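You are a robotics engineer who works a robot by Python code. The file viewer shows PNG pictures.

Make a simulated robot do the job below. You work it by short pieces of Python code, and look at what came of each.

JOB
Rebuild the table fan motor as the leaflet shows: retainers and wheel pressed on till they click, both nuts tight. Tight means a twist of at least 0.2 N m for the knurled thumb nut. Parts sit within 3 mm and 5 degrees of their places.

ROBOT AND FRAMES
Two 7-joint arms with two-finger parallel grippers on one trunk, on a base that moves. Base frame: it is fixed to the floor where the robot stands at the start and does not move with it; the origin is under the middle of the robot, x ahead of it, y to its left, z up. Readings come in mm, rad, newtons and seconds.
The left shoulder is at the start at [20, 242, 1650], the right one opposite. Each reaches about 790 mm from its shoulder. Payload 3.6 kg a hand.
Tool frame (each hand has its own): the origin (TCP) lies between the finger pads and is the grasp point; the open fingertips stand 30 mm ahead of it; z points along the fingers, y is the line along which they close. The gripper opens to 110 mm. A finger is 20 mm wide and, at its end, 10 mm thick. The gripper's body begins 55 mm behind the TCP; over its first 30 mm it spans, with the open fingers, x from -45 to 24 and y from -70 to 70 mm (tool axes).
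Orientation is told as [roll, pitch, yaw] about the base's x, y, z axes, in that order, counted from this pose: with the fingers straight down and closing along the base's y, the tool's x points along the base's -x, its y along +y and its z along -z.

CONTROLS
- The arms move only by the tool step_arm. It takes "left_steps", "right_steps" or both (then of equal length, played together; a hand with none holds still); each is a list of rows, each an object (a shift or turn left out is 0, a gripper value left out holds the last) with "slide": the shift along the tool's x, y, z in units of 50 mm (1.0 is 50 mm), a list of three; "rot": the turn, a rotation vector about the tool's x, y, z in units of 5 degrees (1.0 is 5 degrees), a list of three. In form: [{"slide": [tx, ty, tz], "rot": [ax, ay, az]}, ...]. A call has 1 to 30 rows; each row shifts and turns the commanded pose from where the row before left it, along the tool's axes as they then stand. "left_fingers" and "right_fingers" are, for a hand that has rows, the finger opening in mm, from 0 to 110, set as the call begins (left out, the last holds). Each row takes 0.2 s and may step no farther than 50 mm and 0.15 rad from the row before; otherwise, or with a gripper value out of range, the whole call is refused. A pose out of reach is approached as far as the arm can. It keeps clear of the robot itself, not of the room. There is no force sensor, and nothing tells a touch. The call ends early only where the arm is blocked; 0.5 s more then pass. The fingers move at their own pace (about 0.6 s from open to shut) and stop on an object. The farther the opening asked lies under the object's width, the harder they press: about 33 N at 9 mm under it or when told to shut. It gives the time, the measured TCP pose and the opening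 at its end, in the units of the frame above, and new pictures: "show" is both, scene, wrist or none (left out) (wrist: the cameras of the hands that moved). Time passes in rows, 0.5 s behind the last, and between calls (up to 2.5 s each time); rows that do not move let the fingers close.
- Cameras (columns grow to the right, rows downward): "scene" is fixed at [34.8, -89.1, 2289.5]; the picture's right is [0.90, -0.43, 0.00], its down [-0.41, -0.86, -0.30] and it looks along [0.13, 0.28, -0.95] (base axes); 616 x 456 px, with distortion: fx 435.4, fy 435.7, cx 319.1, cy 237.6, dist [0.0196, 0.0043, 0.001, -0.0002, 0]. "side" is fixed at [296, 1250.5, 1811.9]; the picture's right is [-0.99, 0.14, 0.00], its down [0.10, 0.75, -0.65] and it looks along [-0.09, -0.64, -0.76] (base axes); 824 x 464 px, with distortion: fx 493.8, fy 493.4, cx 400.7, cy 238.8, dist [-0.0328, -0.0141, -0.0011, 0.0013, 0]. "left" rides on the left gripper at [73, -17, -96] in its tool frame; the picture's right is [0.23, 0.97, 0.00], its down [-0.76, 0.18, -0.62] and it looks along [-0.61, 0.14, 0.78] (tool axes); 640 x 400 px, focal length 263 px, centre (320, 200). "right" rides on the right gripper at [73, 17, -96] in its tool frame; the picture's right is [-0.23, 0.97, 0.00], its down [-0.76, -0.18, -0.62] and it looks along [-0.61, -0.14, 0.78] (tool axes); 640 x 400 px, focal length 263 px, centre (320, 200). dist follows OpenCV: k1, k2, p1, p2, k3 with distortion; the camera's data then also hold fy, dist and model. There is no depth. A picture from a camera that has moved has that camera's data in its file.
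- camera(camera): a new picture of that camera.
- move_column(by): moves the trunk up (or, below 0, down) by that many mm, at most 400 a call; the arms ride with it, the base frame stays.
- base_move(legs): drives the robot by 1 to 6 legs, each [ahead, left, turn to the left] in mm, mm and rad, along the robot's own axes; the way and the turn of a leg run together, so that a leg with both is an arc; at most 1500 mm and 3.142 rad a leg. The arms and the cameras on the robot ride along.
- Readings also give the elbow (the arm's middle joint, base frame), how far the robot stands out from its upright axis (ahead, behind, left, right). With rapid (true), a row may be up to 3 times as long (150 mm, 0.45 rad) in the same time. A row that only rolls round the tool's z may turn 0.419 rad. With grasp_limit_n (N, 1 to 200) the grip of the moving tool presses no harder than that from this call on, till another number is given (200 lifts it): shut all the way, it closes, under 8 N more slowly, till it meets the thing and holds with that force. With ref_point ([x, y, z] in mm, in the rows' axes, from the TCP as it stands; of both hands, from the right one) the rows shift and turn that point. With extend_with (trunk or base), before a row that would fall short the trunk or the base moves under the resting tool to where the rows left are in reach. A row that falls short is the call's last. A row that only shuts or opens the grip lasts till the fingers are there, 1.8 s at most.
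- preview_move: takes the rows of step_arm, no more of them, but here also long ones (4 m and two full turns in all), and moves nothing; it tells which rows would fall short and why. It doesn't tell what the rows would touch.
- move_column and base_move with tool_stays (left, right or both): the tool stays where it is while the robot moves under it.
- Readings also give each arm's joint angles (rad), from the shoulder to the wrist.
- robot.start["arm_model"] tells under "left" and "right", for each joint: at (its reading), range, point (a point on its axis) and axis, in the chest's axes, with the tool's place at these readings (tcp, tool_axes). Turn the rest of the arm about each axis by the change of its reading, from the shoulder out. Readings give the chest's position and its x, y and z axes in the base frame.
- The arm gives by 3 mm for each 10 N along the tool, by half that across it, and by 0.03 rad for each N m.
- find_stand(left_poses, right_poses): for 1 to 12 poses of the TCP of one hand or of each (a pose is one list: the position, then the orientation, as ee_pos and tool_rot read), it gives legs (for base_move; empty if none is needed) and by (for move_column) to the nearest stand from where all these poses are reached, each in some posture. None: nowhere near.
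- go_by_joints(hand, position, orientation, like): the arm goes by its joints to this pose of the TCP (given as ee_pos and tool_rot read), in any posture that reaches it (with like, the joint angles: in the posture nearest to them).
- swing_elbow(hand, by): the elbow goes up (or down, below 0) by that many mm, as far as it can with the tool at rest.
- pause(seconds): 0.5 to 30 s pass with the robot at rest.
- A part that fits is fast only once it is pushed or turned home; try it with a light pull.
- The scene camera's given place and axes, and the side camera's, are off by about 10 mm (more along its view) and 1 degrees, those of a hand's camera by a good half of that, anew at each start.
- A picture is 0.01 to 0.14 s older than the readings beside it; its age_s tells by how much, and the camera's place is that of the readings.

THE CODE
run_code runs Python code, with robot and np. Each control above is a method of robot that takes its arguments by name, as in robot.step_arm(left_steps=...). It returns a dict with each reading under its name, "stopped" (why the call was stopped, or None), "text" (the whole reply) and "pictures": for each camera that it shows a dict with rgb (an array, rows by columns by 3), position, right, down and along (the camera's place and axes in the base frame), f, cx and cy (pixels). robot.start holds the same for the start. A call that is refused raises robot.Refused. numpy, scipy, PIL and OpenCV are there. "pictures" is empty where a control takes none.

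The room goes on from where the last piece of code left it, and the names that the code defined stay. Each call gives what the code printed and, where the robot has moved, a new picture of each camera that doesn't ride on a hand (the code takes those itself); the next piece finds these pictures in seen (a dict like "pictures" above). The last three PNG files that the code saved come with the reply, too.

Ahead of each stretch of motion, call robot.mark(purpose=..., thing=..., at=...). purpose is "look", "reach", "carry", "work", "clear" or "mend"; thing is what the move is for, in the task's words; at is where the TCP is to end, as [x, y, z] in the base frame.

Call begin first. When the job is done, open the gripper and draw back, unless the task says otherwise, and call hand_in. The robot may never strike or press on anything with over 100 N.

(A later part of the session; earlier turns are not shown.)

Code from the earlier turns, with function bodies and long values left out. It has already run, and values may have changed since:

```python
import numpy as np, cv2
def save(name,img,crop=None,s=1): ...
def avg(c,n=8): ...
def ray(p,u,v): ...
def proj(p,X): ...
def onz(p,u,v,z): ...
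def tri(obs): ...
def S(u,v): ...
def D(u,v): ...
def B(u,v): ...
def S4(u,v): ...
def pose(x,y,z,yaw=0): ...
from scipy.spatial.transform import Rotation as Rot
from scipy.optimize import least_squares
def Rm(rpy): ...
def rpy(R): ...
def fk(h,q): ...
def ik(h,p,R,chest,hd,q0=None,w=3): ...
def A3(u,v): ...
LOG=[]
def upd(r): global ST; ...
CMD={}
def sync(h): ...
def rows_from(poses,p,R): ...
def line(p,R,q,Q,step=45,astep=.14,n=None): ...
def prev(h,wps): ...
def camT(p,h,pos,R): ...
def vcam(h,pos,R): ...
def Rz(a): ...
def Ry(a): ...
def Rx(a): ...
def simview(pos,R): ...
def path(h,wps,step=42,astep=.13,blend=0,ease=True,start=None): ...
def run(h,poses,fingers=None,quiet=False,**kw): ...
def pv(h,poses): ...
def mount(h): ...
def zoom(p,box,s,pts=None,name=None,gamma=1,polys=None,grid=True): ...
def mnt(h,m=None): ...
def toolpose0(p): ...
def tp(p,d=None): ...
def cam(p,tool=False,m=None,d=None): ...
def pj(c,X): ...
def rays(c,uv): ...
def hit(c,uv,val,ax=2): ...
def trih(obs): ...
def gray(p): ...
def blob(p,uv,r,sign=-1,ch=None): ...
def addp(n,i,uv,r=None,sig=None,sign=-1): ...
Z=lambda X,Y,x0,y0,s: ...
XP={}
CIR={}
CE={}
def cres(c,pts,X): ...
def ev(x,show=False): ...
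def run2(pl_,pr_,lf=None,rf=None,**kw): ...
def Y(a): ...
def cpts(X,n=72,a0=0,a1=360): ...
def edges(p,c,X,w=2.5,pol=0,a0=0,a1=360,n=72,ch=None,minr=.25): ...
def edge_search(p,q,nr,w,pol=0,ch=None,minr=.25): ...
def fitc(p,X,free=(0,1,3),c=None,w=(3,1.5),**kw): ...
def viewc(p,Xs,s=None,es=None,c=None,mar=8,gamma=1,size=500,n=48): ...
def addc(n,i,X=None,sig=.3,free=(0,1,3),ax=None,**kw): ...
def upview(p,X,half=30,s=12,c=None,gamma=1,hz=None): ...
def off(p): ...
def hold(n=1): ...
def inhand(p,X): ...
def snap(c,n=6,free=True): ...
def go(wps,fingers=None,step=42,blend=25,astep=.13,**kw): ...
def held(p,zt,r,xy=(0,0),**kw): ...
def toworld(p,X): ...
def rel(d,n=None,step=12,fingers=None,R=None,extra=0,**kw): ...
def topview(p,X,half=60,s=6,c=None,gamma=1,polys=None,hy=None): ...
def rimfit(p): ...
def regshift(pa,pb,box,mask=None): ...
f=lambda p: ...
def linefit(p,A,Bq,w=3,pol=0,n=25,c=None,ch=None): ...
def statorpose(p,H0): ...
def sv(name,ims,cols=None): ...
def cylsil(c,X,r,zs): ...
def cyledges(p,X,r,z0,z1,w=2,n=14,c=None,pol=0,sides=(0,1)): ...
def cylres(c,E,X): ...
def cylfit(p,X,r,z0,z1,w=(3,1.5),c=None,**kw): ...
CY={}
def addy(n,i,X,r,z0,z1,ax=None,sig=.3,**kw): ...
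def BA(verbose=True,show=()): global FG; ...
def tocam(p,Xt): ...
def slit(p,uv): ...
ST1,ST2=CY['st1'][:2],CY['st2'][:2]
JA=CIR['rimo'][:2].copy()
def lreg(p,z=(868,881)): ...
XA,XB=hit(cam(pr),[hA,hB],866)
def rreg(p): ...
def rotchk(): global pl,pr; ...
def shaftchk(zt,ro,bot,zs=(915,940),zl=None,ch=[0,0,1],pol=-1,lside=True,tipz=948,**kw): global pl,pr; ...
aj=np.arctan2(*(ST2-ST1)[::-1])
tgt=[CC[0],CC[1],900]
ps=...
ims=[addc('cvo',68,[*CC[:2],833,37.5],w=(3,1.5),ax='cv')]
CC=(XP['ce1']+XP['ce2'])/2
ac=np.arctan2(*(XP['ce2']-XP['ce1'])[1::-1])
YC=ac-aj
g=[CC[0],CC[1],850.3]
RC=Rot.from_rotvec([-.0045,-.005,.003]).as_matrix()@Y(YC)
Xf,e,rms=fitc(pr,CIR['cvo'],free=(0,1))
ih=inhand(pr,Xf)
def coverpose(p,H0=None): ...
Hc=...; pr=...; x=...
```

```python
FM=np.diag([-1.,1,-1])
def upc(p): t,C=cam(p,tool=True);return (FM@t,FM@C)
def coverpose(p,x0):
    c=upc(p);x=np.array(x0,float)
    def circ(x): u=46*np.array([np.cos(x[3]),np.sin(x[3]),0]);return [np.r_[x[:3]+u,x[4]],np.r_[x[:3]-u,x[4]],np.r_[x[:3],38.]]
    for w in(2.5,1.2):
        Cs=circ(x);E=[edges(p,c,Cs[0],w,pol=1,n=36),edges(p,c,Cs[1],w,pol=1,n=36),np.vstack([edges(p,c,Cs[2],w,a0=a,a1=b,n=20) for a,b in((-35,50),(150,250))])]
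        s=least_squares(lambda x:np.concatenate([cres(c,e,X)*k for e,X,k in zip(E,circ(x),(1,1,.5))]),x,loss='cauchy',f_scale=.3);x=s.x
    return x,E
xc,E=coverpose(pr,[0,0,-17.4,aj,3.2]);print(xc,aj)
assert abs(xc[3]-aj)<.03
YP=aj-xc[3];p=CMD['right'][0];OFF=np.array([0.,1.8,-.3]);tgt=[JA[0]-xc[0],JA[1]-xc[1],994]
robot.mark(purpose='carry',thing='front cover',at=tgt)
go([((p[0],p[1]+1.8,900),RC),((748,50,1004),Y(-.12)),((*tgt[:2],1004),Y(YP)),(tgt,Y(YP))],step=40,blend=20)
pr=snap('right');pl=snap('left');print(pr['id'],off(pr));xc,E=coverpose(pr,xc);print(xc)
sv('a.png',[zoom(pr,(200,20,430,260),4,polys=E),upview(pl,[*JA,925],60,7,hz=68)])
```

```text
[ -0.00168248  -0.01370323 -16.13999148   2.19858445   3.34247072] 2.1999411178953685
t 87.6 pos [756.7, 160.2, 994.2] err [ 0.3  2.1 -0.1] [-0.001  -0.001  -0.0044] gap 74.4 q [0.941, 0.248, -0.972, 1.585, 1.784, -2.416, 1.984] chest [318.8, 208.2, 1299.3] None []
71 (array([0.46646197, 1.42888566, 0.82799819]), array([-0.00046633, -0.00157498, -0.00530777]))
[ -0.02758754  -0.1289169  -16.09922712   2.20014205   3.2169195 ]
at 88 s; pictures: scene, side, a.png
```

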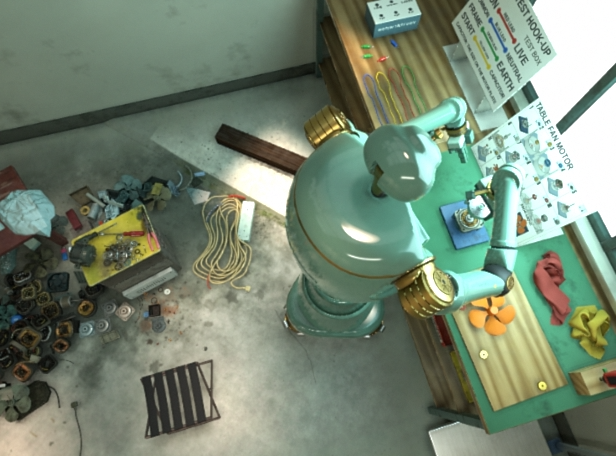

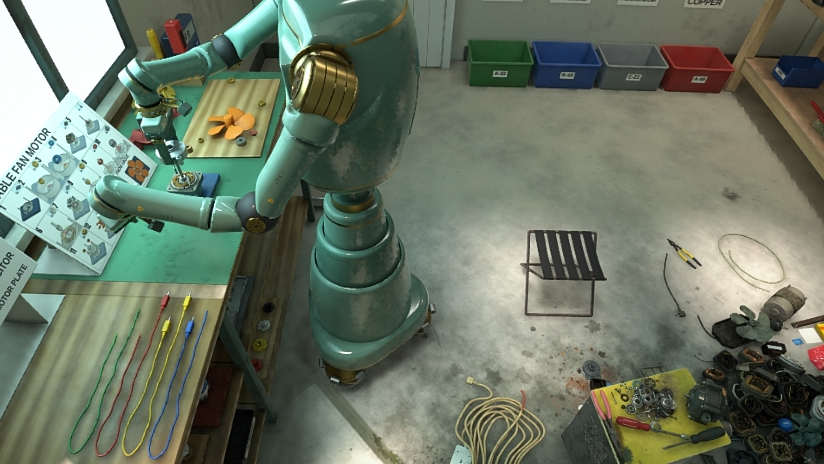

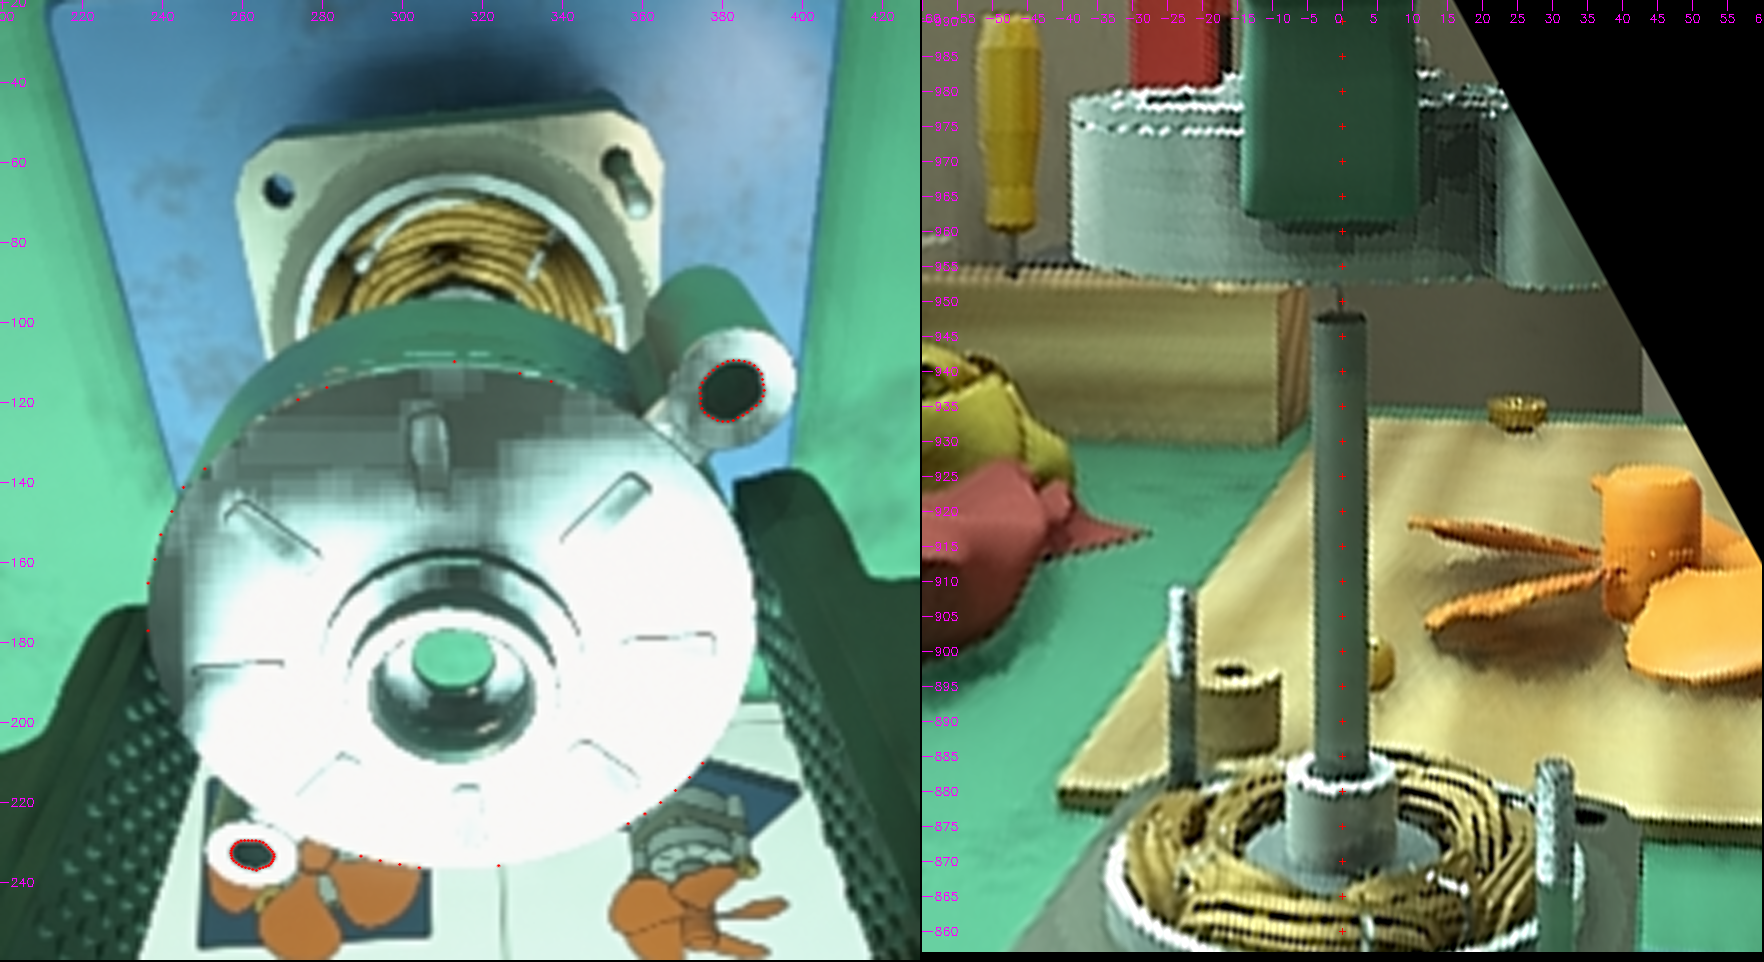

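```python
print([(p['id'],p['cam'][0],int(tp(p)[0][2])) for p in LOG[56:]])
for k in(48,50,52,54,60,62,67):
    c=cam(LOG[k]);addc('hA',k,[*XA,3.0],pol=1,w=(3,1.2),free=(0,1,3)) if k in(52,54) else addc('hA',k,[*XA,3.0],pol=1,w=(2.5,1.2),a0=-60,a1=110);addp('hB',k,pj(c,XB)[0],r=5.5)
for k in(60,62,67): addy('sh',k,JA,3.8,888,925 if k!=62 else 915)
for k in(57,61,66,72):
    addy('sh',k,JA,3.9,890,930);addy('st2',k,ST2,2.15,868,880);addy('st1',k,ST1,2.15,870,880)
for k in(48,60,67,71): addy('st2',k,ST2,2.3,872,893,sig=.5)
ims=[addc('hA',71,pol=1,w=(2.5,1.2),a0=-60,a1=110)]
BA(show=('hA','hB','sh','st1','st2'))
def coverchk():
    q,R=tp(pr);W=toworld(pr,xc[:3]);yw=rpy(R)[2]+xc[3];ST1,ST2=CY['st1'][:2],CY['st2'][:2]
    print('centre',W.round(2),'to shaft',(CY['sh'][:2]-W[:2]).round(2),'to studs',((ST1+ST2)/2-W[:2]).round(2),'turn',round(np.arctan2(*(ST2-ST1)[::-1])-yw,4),'tilt',rpy(R)[:2].round(4))
    print('left cam: body edge',cylfit(pl,CY['sh'][:2],38,W[2]-18,W[2]-5,sides=(0,))[0].round(2),cylfit(pl,CY['sh'][:2],38,W[2]-18,W[2]-5,sides=(0,))[0].sum()-38)
coverchk();sv('a.png',ims)
```

```text
[(56, 'r', 889), (57, 'l', 946), (58, 'r', 846), (59, 'r', 847), (60, 'r', 988), (61, 'l', 946), (62, 'r', 975), (63, 'l', 946), (64, 'r', 907), (65, 'l', 946), (66, 'l', 946), (67, 'r', 988), (68, 'r', 900), (69, 'r', 851), (70, 'r', 851), (71, 'r', 995), (72, 'l', 946)]
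hA 48 [719.3  132.   866.     2.99] 72 0.07
hA 50 [718.   132.64 866.     2.82] 64 0.08
hA 52 [718.22 133.72 866.     2.83] 72 0.16
hA 54 [719.18 132.21 866.     2.91] 72 0.11
hA 60 [718.54 132.89 866.     2.84] 72 0.06
hA 62 [718.75 132.87 866.     2.89] 72 0.06
hA 67 [718.07 132.36 866.     2.92] 72 0.07
sh 60 [-0.6   3.72] 18
sh 62 [-0.13  3.83] 16
sh 67 [-1.06  3.71] 15
sh 57 [0.   3.88] 22
st2 57 [-0.06  2.22] 24
st1 57 [0.09 2.06] 28
sh 61 [0.06 3.89] 22
st2 61 [0.08 2.24] 22
st1 61 [0.11 2.14] 28
sh 66 [0.14 3.87] 21
st2 66 [0.17 2.24] 22
st1 66 [0.13 2.12] 28
sh 72 [0.17 3.89] 25
st2 72 [0.24 2.15] 20
st1 72 [0.2  2.15] 28
st2 48 [-0.91  2.16] 26
st2 60 [-0.06  2.24] 28
st2 67 [-0.23  2.25] 28
st2 71 [-0.15  2.23] 28
hA 71 [718.8  132.51 866.     2.89] 72 0.08
cost 479.9 L [-9.183   1.0791  7.8075  0.0025  0.0071  0.003 ] R [0.9227 3.132  2.654  0.0054 0.003  0.002 ] [0.24 0.17 0.55] FG [29.3   9.65  1.07]
68 [-0.07 -0.03  0.56] [-0.1 -0.1  0. ] | 71 [-0.16  0.06 -0.25] [ 0.1  0.  -0.1] | 72 [-0.12  0.14  0.  ] [0.  0.1 0.1] | 
hA [718.65 132.61 865.58   2.88] [(48, 0.3), (50, 0.3), (52, 0.6), (54, 0.4), (60, 0.3), (62, 0.3), (67, 0.2), (71, 0.3)]
hB [793.3  186.43 864.6 ] [(48, 0.3), (50, 0.2), (52, 0.5), (54, 0.4), (60, 0.2), (62, 0.2), (67, 0.2)]
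sh [756.55 159.34   3.85] [(60, 0.7), (62, 0.4), (67, 0.7), (57, 0.3), (61, 0.3), (66, 0.2), (72, 0.3)]
st1 [783.35 122.76   2.11] [(0, 0.3), (1, 0.4), (10, 0.1), (9, 0.2), (33, 0.3), (37, 0.2), (36, 0.5), (39, 0.3), (46, 0.3), (57, 0.3), (61, 0.2), (66, 0.2), (72, 0.2)]
st2 [729.3  196.97   2.18] [(0, 0.6), (9, 0.7), (15, 0.6), (37, 0.5), (33, 0.5), (14, 0.5), (16, 0.4), (24, 0.5), (26, 0.3), (39, 0.6), (46, 0.5), (57, 0.4), (61, 0.4), (66, 0.5), (72, 0.5), (48, 0.3), (60, 0.3), (67, 0.3), (71, 0.3)]
centre [756.75 159.5  978.78] to shaft [-0.2  -0.16] to studs [-0.43  0.37] turn 0.0042 tilt [-0.0004 -0.0015]
left cam: body edge [ 0.16 38.  ] 0.16026644085224007
at 88 s; pictures: a.png
```

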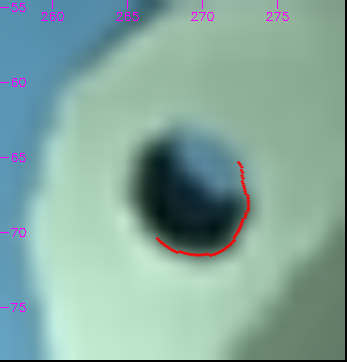

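```python
p,Q=CMD['right'];Q2=Rz(.004)@Q;robot.mark(purpose='carry',thing='front cover',at=[*JA,905])
run('right',[(p+[-.2,-.1,-z],Q2) for z in(7,16,22)])
def regstack(hA=True,st2r=True,lz=(890,925),st1=True):
    global pr,pl
    pr=snap('right');pl=snap('left');i,j=pr['id'],pl['id'];ims=[]
    if hA: ims.append(addc('hA',i,pol=1,w=(3.5,1.2),a0=-60,a1=150))
    if st2r: ims.append(addy('st2',i,ST2,2.3,872,893,sig=.5))
    if lz: ims.append(addy('sh',j,JA,3.9,*lz))
    ims.append(addy('st2',j,ST2,2.15,868,880))
    if st1: ims.append(addy('st1',j,ST1,2.15,870,880))
    BA();return ims
ims=regstack();xc,E=coverpose(pr,xc);print(xc,off(pr));coverchk()
sv('a.png',[zoom(pr,(200,20,430,260),4,polys=E),upview(pl,[*JA,925],60,7,hz=68)])
```

```text
t 88.5 pos [756.5, 159.6, 971.2] err [ 0.3  1.6 -1.1] [ 0.      0.     -0.0014] gap 74.4 q [0.878, 0.223, -0.939, 1.553, 1.682, -2.382, 1.902] chest [318.2, 207.5, 1299.7] None []
hA 73 [718.62 133.51 865.58   1.97] 58 0.22
st2 73 [0.68 2.26] 28
sh 74 [0.18 3.88] 27
st2 74 [0.06 2.39] 18
st1 74 [0.18 2.14] 28
cost 516.9 L [-9.1715  1.0755  7.7892  0.0024  0.0071  0.0031] R [0.9324 3.1295 2.6402 0.0053 0.003  0.0019] [0.24 0.17 0.54] FG [29.28  9.65  1.06]
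72 [-0.12  0.19  0.  ] [0.  0.1 0.1] | 73 [ 0.87 -0.24 -0.35] [ 0.  -0.3 -0.1] | 74 [ 0.01 -0.37  0.  ] [-0.1 -0.3 -0.1] | 
[ -0.08288775  -0.07109222 -16.03823051   2.19955249   3.23284448] (array([ 0.89604706,  1.6950979 , -1.03765799]), array([ 0.00000053,  0.00022912, -0.00230511]))
centre [757.05 159.67 955.22] to shaft [-0.49 -0.38] to studs [-0.73  0.25] turn -0.0023 tilt [0.     0.0002]
left cam: body edge [ 0.18 38.  ] 0.17903452711474444
at 89 s; pictures: scene, side, a.png
```

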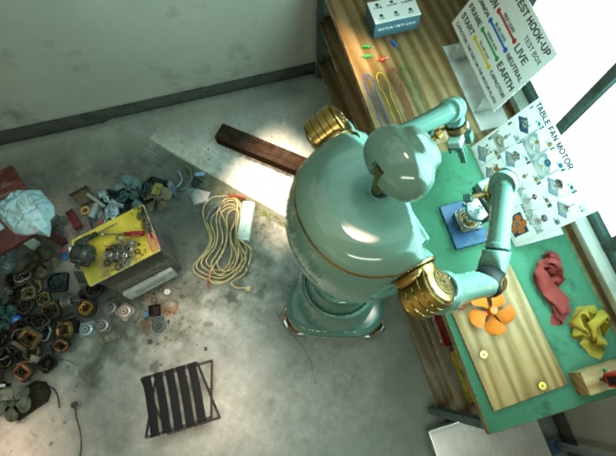

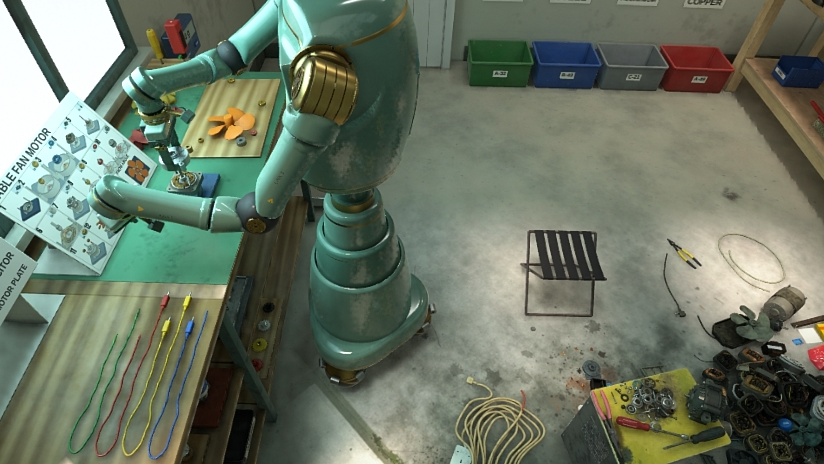

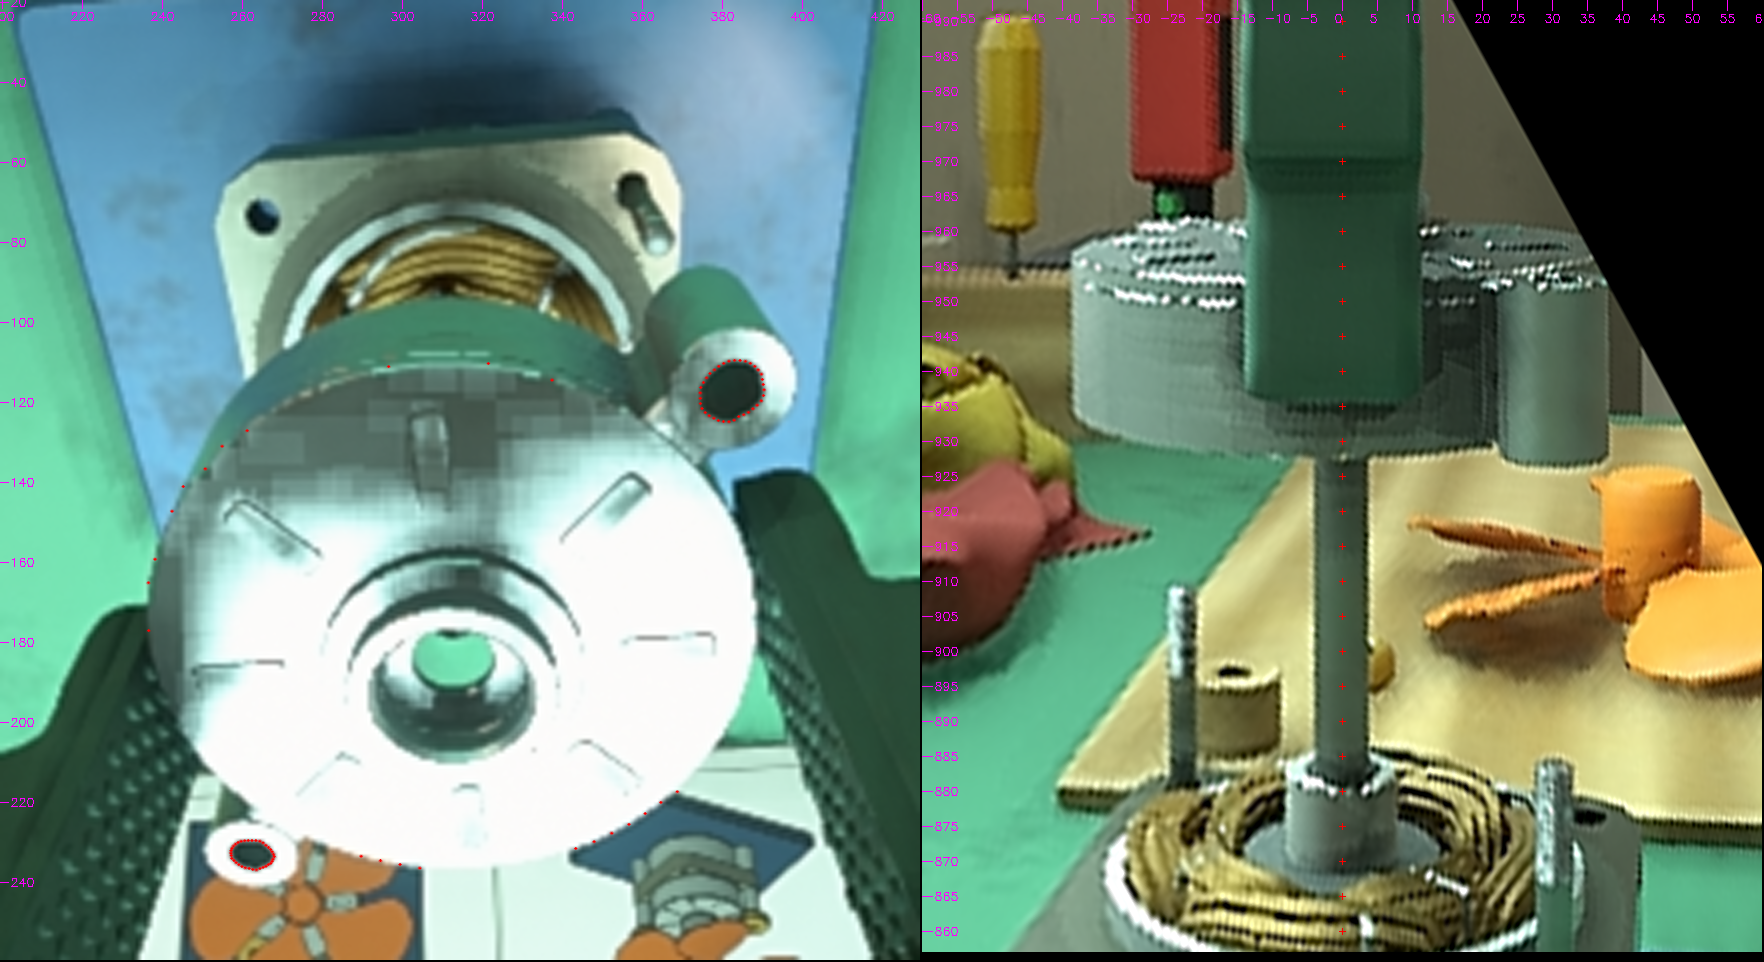

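```python
def fithA(i):
    p=LOG[i];uv=blob(p,pj(cam(p),CIR['hA'][:3])[0],8);X0_=hit(cam(p),uv,CIR['hA'][2])[0]
    return addc('hA',i,[*X0_,2.9],pol=1,w=(1.5,1),a0=-60,a1=150)
fithA(73);BA();coverchk()
p,Q=CMD['right'];d=np.array([-.3,-.2,0])
run('right',[(p+d+[0,0,-z],Q) for z in(2.5,5,8,13)])
pr=snap('right');print(off(pr));xc2,E=coverpose(pr,xc);print(xc2)
if off(pr)[0][2]<1.5 and abs(xc2[2]-xc[2])<.8:
    run('right',[(p+d+[0,0,-z],Q) for z in(20,28,31.5)])
    pr=snap('right');pl=snap('left');fithA(pr['id']);addy('st2',pr['id'],ST2,2.3,872,885,sig=.5);addy('st2',pl['id'],ST2,2.15,868,880);BA()
    xc,E=coverpose(pr,xc);print(xc,off(pr));coverchk()
    print('left: ear',cylfit(pl,CY['st2'][:2],6.3,905,918)[0],'stud',cylfit(pl,CY['st2'][:2],2.4,884,894)[0])
sv('a.png',[zoom(pr,(200,20,430,260),4,polys=E),upview(pl,[*JA,905],60,7,hz=55)])
```

```text
hA 73 [718.31 133.41 866.21   2.89] 72 0.06
cost 494.9 L [-9.1706  1.0782  7.8185  0.0024  0.0071  0.0031] R [0.9355 3.1385 2.661  0.0053 0.003  0.0019] [0.24 0.17 0.54] FG [29.3   9.65  1.06]
72 [-0.12  0.18  0.  ] [0.  0.1 0.1] | 73 [ 0.77 -0.53  0.63] [-0.3 -0.2  0.2] | 74 [ 0.01 -0.37  0.  ] [-0.1 -0.3 -0.1] | 
centre [756.95 159.37 956.21] to shaft [-0.38 -0.02] to studs [-0.62  0.52] turn -0.0027 tilt [-0.0003  0.0003]
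left cam: body edge [ 0.18 38.  ] 0.1789399416800137
t 89.6 pos [757.0, 159.9, 960.1] err [1.1 2.1 0.8] [ 0.      0.     -0.0014] gap 74.4 q [0.853, 0.218, -0.934, 1.534, 1.627, -2.344, 1.857] chest [318.2, 207.5, 1299.7] None []
(array([ 1.25504562,  2.52196288, -0.08283461]), array([ 0.00000278, -0.00023547, -0.00175492]))
[ -0.07677666  -0.060576   -16.0822921    2.19900296   3.23118596]
t 90.7 pos [754.5, 158.9, 941.7] err [-1.4  1.1  0.9] [ 0.     -0.001  -0.0014] gap 74.4 q [0.819, 0.209, -0.93, 1.506, 1.546, -2.281, 1.787] chest [318.1, 207.6, 1299.7] None []
hA 76 [718.26 131.4  865.58   2.75] 64 0.19
st2 76 [-0.63  2.22] 20
st2 77 [0.1  2.37] 22
cost 511.1 L [-9.1712  1.0805  7.8375  0.0024  0.0071  0.0031] R [0.9295 3.1446 2.6695 0.0053 0.0029 0.0019] [0.24 0.17 0.54] FG [29.31  9.65  1.06]
74 [ 0.01 -0.36  0.  ] [-0.1 -0.3 -0.1] | 76 [ 0.56  0.89 -0.63] [ 0.3 -0.2 -0.2] | 77 [-0.01 -0.09  0.  ] [-0.  0.  0.] | 
[ -0.10514992  -0.07347415 -16.10136826   2.19936257   3.22485709] (array([0.56865674, 1.81338505, 0.35252976]), array([ 0.00048334, -0.00047335, -0.00225816]))
centre [756.42 159.59 925.05] to shaft [ 0.16 -0.35] to studs [-0.08  0.3 ] turn -0.0022 tilt [ 0.0005 -0.0005]
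left cam: body edge [ 0.09 38.  ] 0.08569478245649265
left: ear [-0.04566786  6.75077099] stud [-0.02233419  2.29424856]
at 91 s; pictures: scene, side, a.png
```

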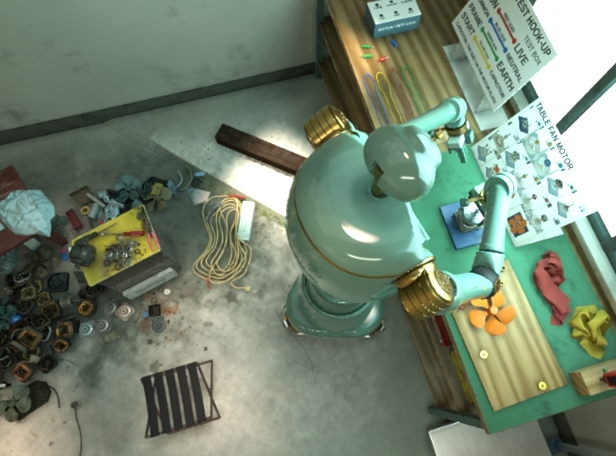

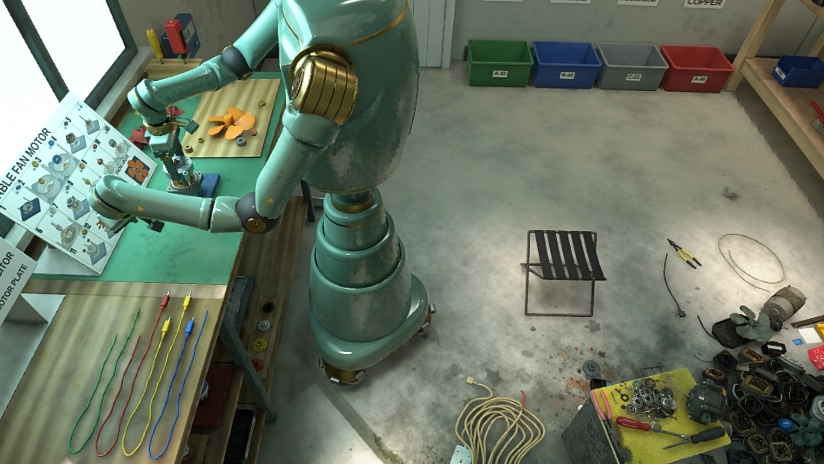

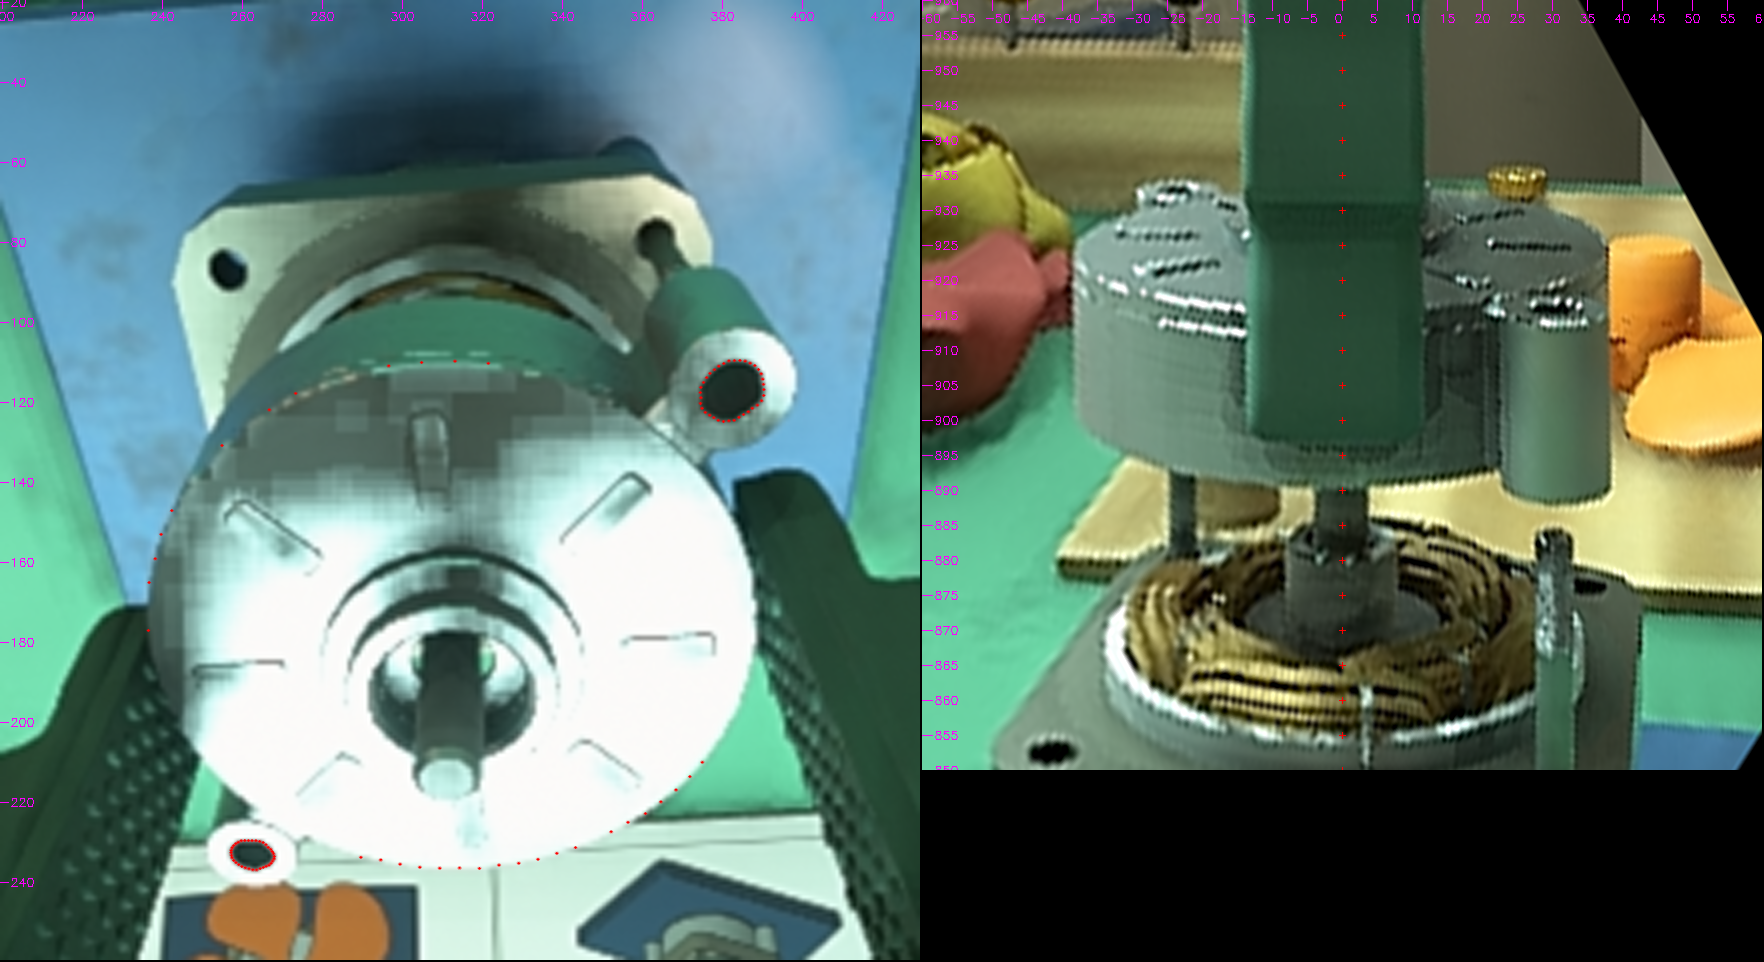

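```python
p,Q=CMD['right'];d=np.array([0,.15,0]);Q2=Rz(-.001)@Q
run('right',[(p+d+[0,0,-z],Q2) for z in(3,6,9,15)])
pr=snap('right');print(off(pr));xc2,E=coverpose(pr,xc);print(xc2)
if off(pr)[0][2]<2 and abs(xc2[2]-xc[2])<.8:
    run('right',[(p+d+[0,0,-z],Q2) for z in(23,31,36,39.5)])
    pr=snap('right');print(off(pr),tp(pr)[0])
pl=snap('left')
sv('a.png',[zoom(pr,(200,40,430,280),4),upview(pl,[*JA,885],60,7,hz=55)])
```

```text
t 91.8 pos [755.7, 160.1, 926.8] err [-0.2  2.1  1. ] [ 0.      0.     -0.0004] gap 74.4 q [0.798, 0.201, -0.932, 1.471, 1.484, -2.224, 1.731] chest [318.1, 207.5, 1299.7] None []
(array([0.07116136, 2.08152256, 0.39533761]), array([-0.00095626, -0.00040024, -0.00073327]))
[ -0.07622564  -0.06620826 -16.08008882   2.19870626   3.24185197]
t 92.8 pos [754.6, 159.5, 902.6] err [-1.3  1.5  1.3] [ 0.     -0.007   0.0006] gap 74.4 q [0.77, 0.19, -0.937, 1.422, 1.395, -2.133, 1.651] chest [318.0, 207.5, 1299.8] None []
(array([-0.34763648,  1.67434349,  1.22648015]), array([-0.00012624, -0.0058755 , -0.0007132 ])) [755.59696187 159.66959416 902.52648015]
at 93 s; pictures: scene, side, a.png
```

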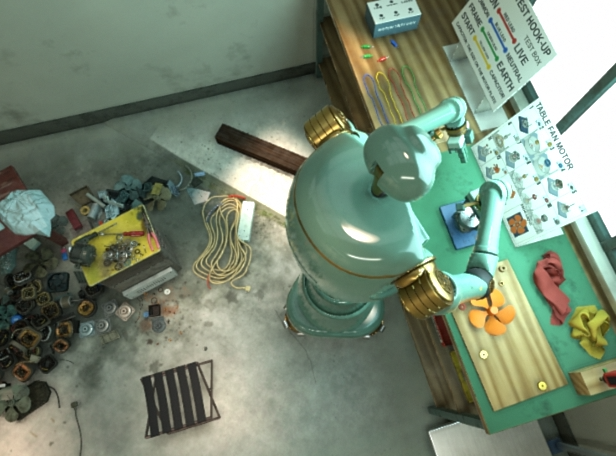

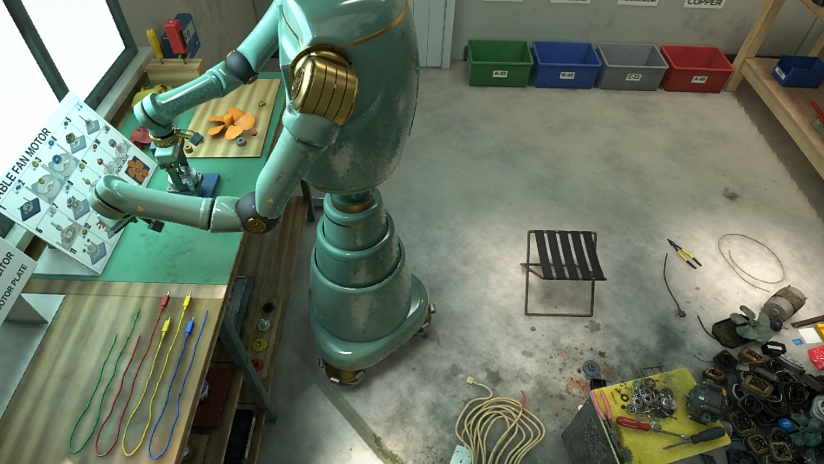

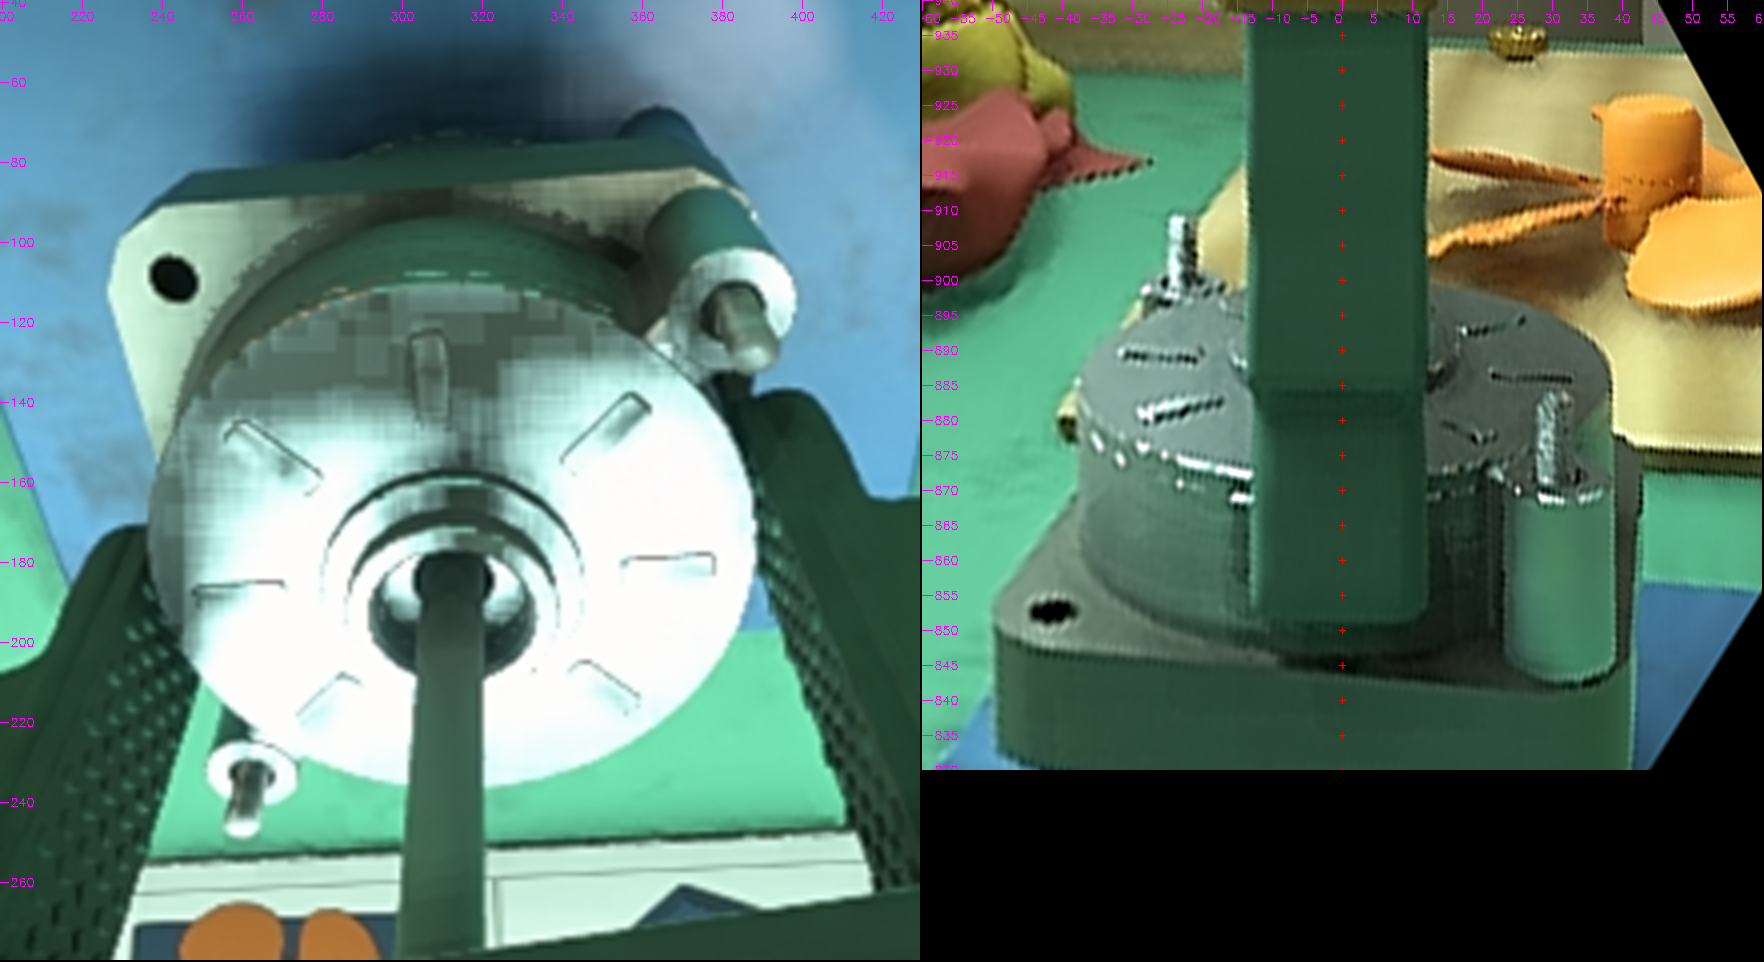

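```python
robot.mark(purpose='clear',thing='front cover',at=[*JA,988])
p,Q=CMD['right'];run('right',[(p+[0,0,z],Q) for z in(1.5,1.5,14,50,86)],fingers=87)
X=CIR['bBi'];OFF=np.array([-.6,1.5,0.]);tgt=[X[0],X[1],885]
robot.mark(purpose='reach',thing='front bush',at=tgt)
go([((JA[0],85,990),Y(0)),((*tgt[:2],925),Y(0)),(tgt,Y(0))],fingers=30,step=44,blend=24)
pr=snap('right');pl=snap('left');print(pr['id'],off(pr))
uv=blob(pr,pj(cam(pr),X[:3])[0],9);X1=hit(cam(pr),uv,X[2])[0]
ims=[addc('bBi',pr['id'],[*X1,4.8],pol=1),addc('bBo',pr['id'],[*X1,7.3],pol=-1)]
BA(show=('bBi','bBo'));print(off(pr))
sv('a.png',[zoom(pr,(200,60,430,230),4),upview(pl,[*JA,900],50,7,hz=55)])
```

```text
t 94.3 pos [756.2, 159.7, 987.9] err [0.3 1.7 0.6] [ 0.     -0.001  -0.0024] gap 86.8 q [0.911, 0.234, -0.944, 1.578, 1.758, -2.431, 1.963] chest [318.2, 207.5, 1299.3] None []
t 96.4 pos [756.4, -83.7, 885.2] err [-1.8  2.1  0.2] [ 0.     0.002 -0.004] gap 30.4 q [0.503, 0.63, -0.534, 1.564, 1.426, -2.039, 1.157] chest [317.9, 207.3, 1300.2] None []
81 (array([-1.09267249,  1.22929248,  1.07293642]), array([-0.00020499,  0.00210684, -0.00480084]))
bBi 81 [756.67 -84.59 823.17   4.85] 72 0.12
bBo 81 [756.48 -84.54 823.17   7.36] 72 0.14
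cost 517.4 L [-9.1769  1.0973  7.8452  0.0024  0.0069  0.0031] R [0.9189 3.145  2.67   0.0054 0.0029 0.0019] [0.24 0.17 0.54] FG [29.32  9.64  1.06]
76 [ 0.56  0.89 -0.63] [ 0.3 -0.2 -0.2] | 77 [-0.01 -0.09  0.  ] [-0.  0.  0.] | 81 [ 0.23 -0.03 -0.05] [-0. -0.  0.] | 
bBi [757.96 -84.92 820.82   4.85] [(45, 0.7), (81, 0.6)]
bBo [757.95 -84.93 820.52   7.48] [(45, 0.5), (81, 0.5)]
(array([-0.8594216 ,  1.19634762,  1.02412499]), array([-0.00021829,  0.00207881, -0.00480065]))
at 96 s; pictures: scene, side, a.png
```

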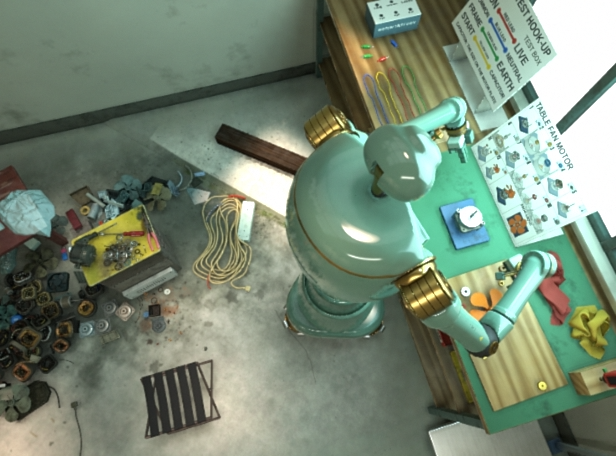

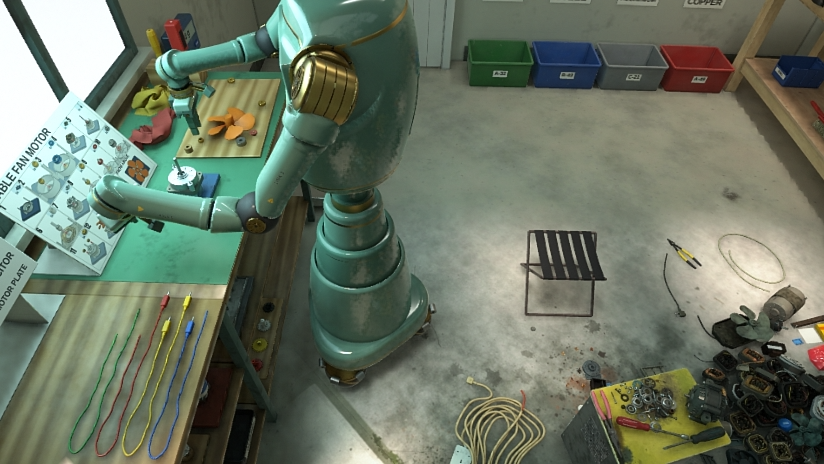

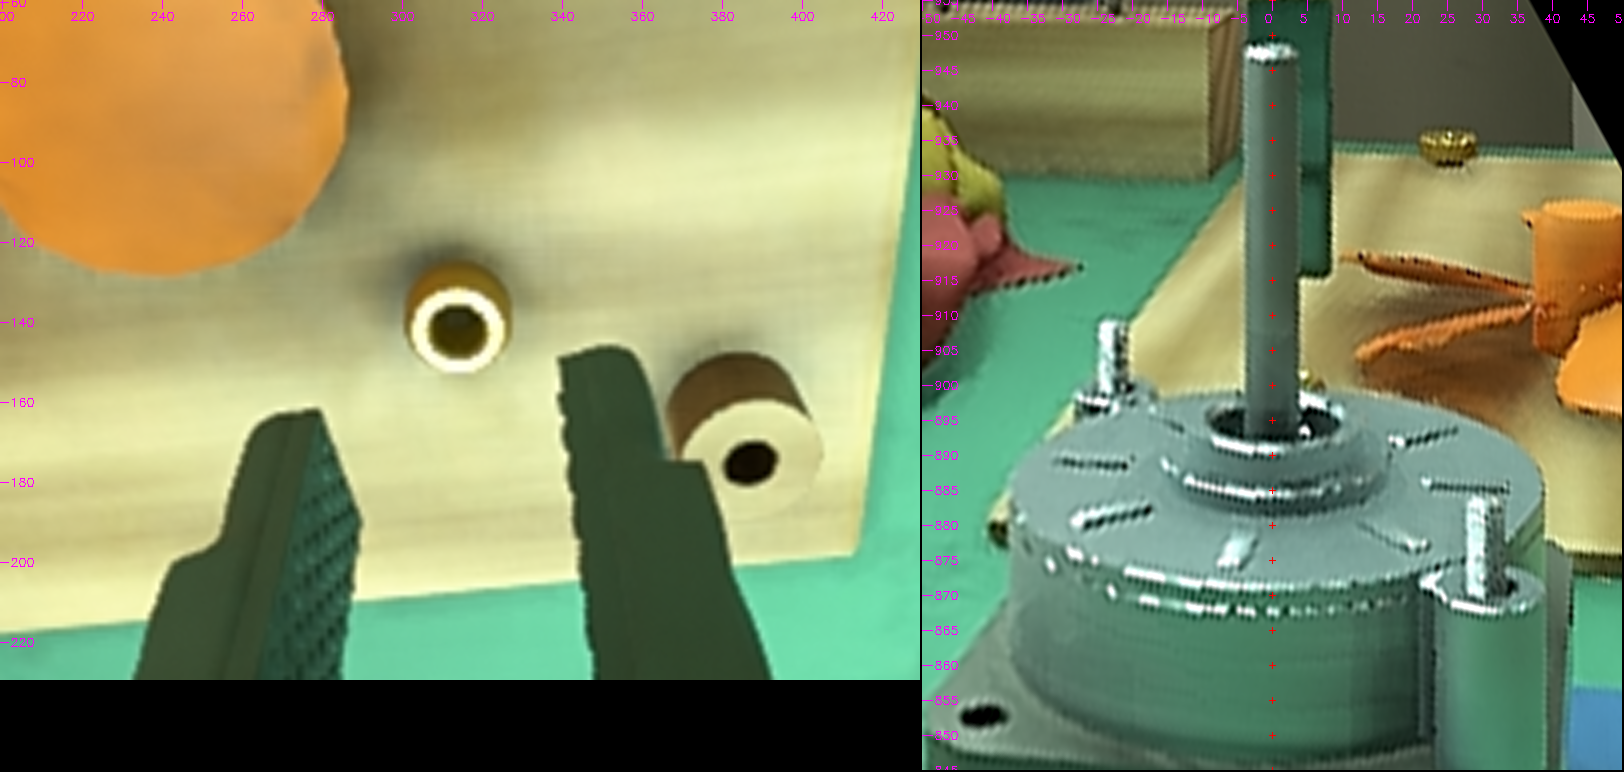

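```python
CE['bBi']={};CE['bBo']={}
OFF=np.array([-1.1,1.2,.4]);g=[756.8,-84.6,844.3]
robot.mark(purpose='reach',thing='front bush',at=g)
go([(g,Y(0))],step=20)
pr=snap('right');Xf,e,rms=fitc(pr,[756.7,-84.6,823.3,4.9],pol=1);ih=inhand(pr,Xf);print(Xf,ih,off(pr))
if abs(ih[1])<1.5 and abs(ih[0])<2.5:
    run('right',hold(3),fingers=0,grasp_limit_n=22)
    pr=snap('right');print(off(pr));Xh,e,rms=held(pr,21,4.9,pol=1);print(Xh,rms)
sv('a.png',[zoom(pr,(260,120,370,220),7,polys=[e])])
```

```text
t 97.5 pos [757.3, -84.2, 843.6] err [-0.6  1.6 -0.3] [-0.001  0.002 -0.004] gap 30.4 q [0.469, 0.572, -0.531, 1.449, 1.29, -1.902, 1.03] chest [318.1, 207.4, 1299.5] None []
[757.17288461 -84.79724044 823.3          4.99806795] [ 0.73544801  0.02579403 20.42229416] (array([ 0.04110508,  1.00155645, -0.17889612]), array([-0.00138546,  0.00160804, -0.0049247 ]))
t 98.9 pos [756.0, -84.4, 844.3] err [-1.9  1.4  0.4] [-0.001  0.004 -0.004] gap 17.1 q [0.468, 0.574, -0.531, 1.452, 1.293, -1.904, 1.031] chest [318.1, 207.4, 1299.5] None []
(array([-0.37785521,  2.11678238,  0.53272937]), array([-0.00117513,  0.00239833, -0.00430295]))
[  0.51636807  -0.19534509 -21.           5.08091061] 0.15143262910121788
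at 99 s; pictures: scene, side, a.png
```

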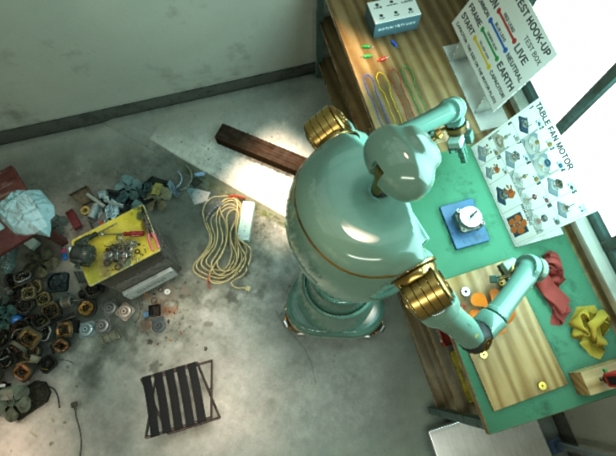

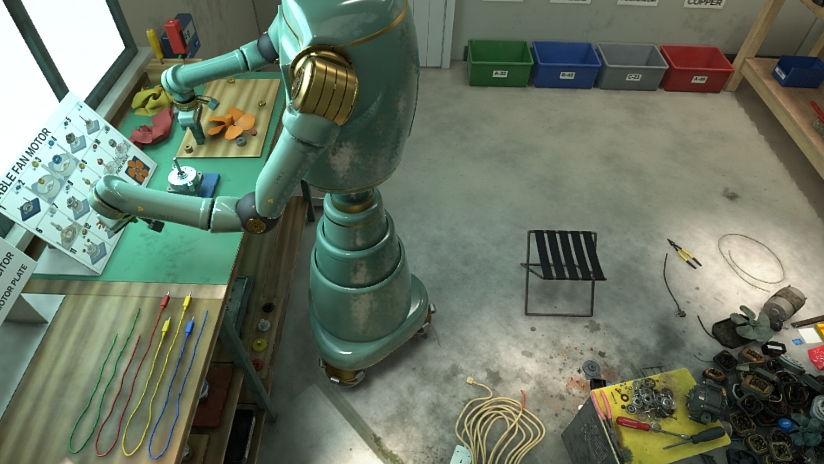

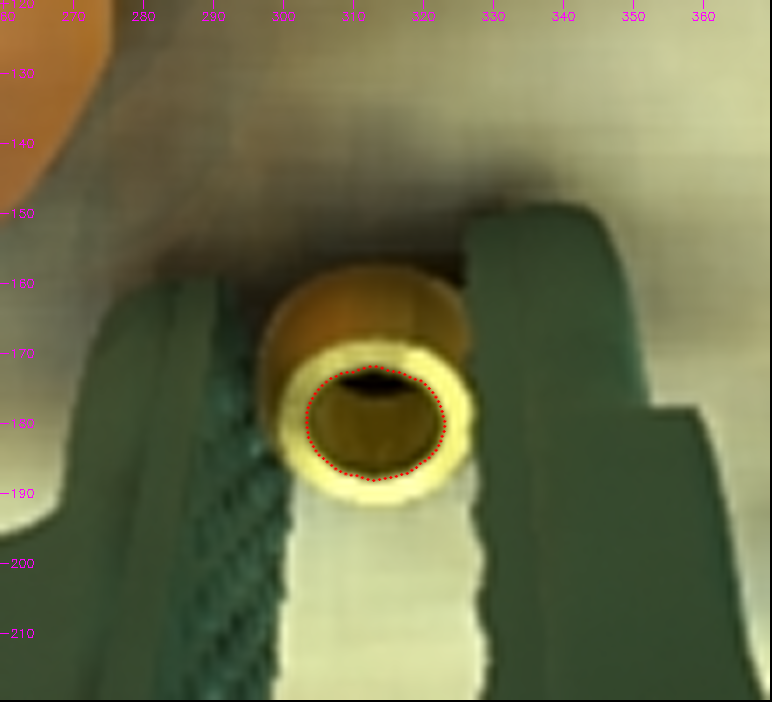

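```python
OFF=np.array([.2,1.8,0.]);SH=CY['sh'][:2];tgt=[SH[0]-.4,SH[1]+.1,986.5];p=CMD['right'][0]
robot.mark(purpose='carry',thing='front bush',at=tgt)
go([((p[0]+.2,p[1]+1.8,905),Y(0)),((tgt[0],75,998),Y(0)),((*tgt[:2],998),Y(0)),(tgt,Y(0))],step=40,blend=20)
shaftchk(21,4.95,33,zs=(920,932),ch=None,pol=1,lside=False)
```

```text
t 101.4 pos [755.9, 159.3, 988.1] err [-0.1  1.8  1.6] [-0.001  0.004 -0.004] gap 17.1 q [0.927, 0.248, -0.974, 1.574, 1.754, -2.391, 1.957] chest [318.2, 208.1, 1299.8] None []
85 [756.5 159.1 987.4] (array([0.58083037, 1.56024541, 0.93389255]), array([-0.0013559 ,  0.00311269, -0.00491073]))
held [  0.38  -0.2  -21.     5.06] 0.19 bottom [  0.38  -1.07 954.43] | right cam: part -0.93 shaft [0.11 3.76] [0.16 3.59] n [0.26 0.97]
left cam: shaft [0.31 3.89] [0.49 4.02]
left cam: finger [ 0.63 10.63]
at 101 s; pictures: scene, side, a.png
```

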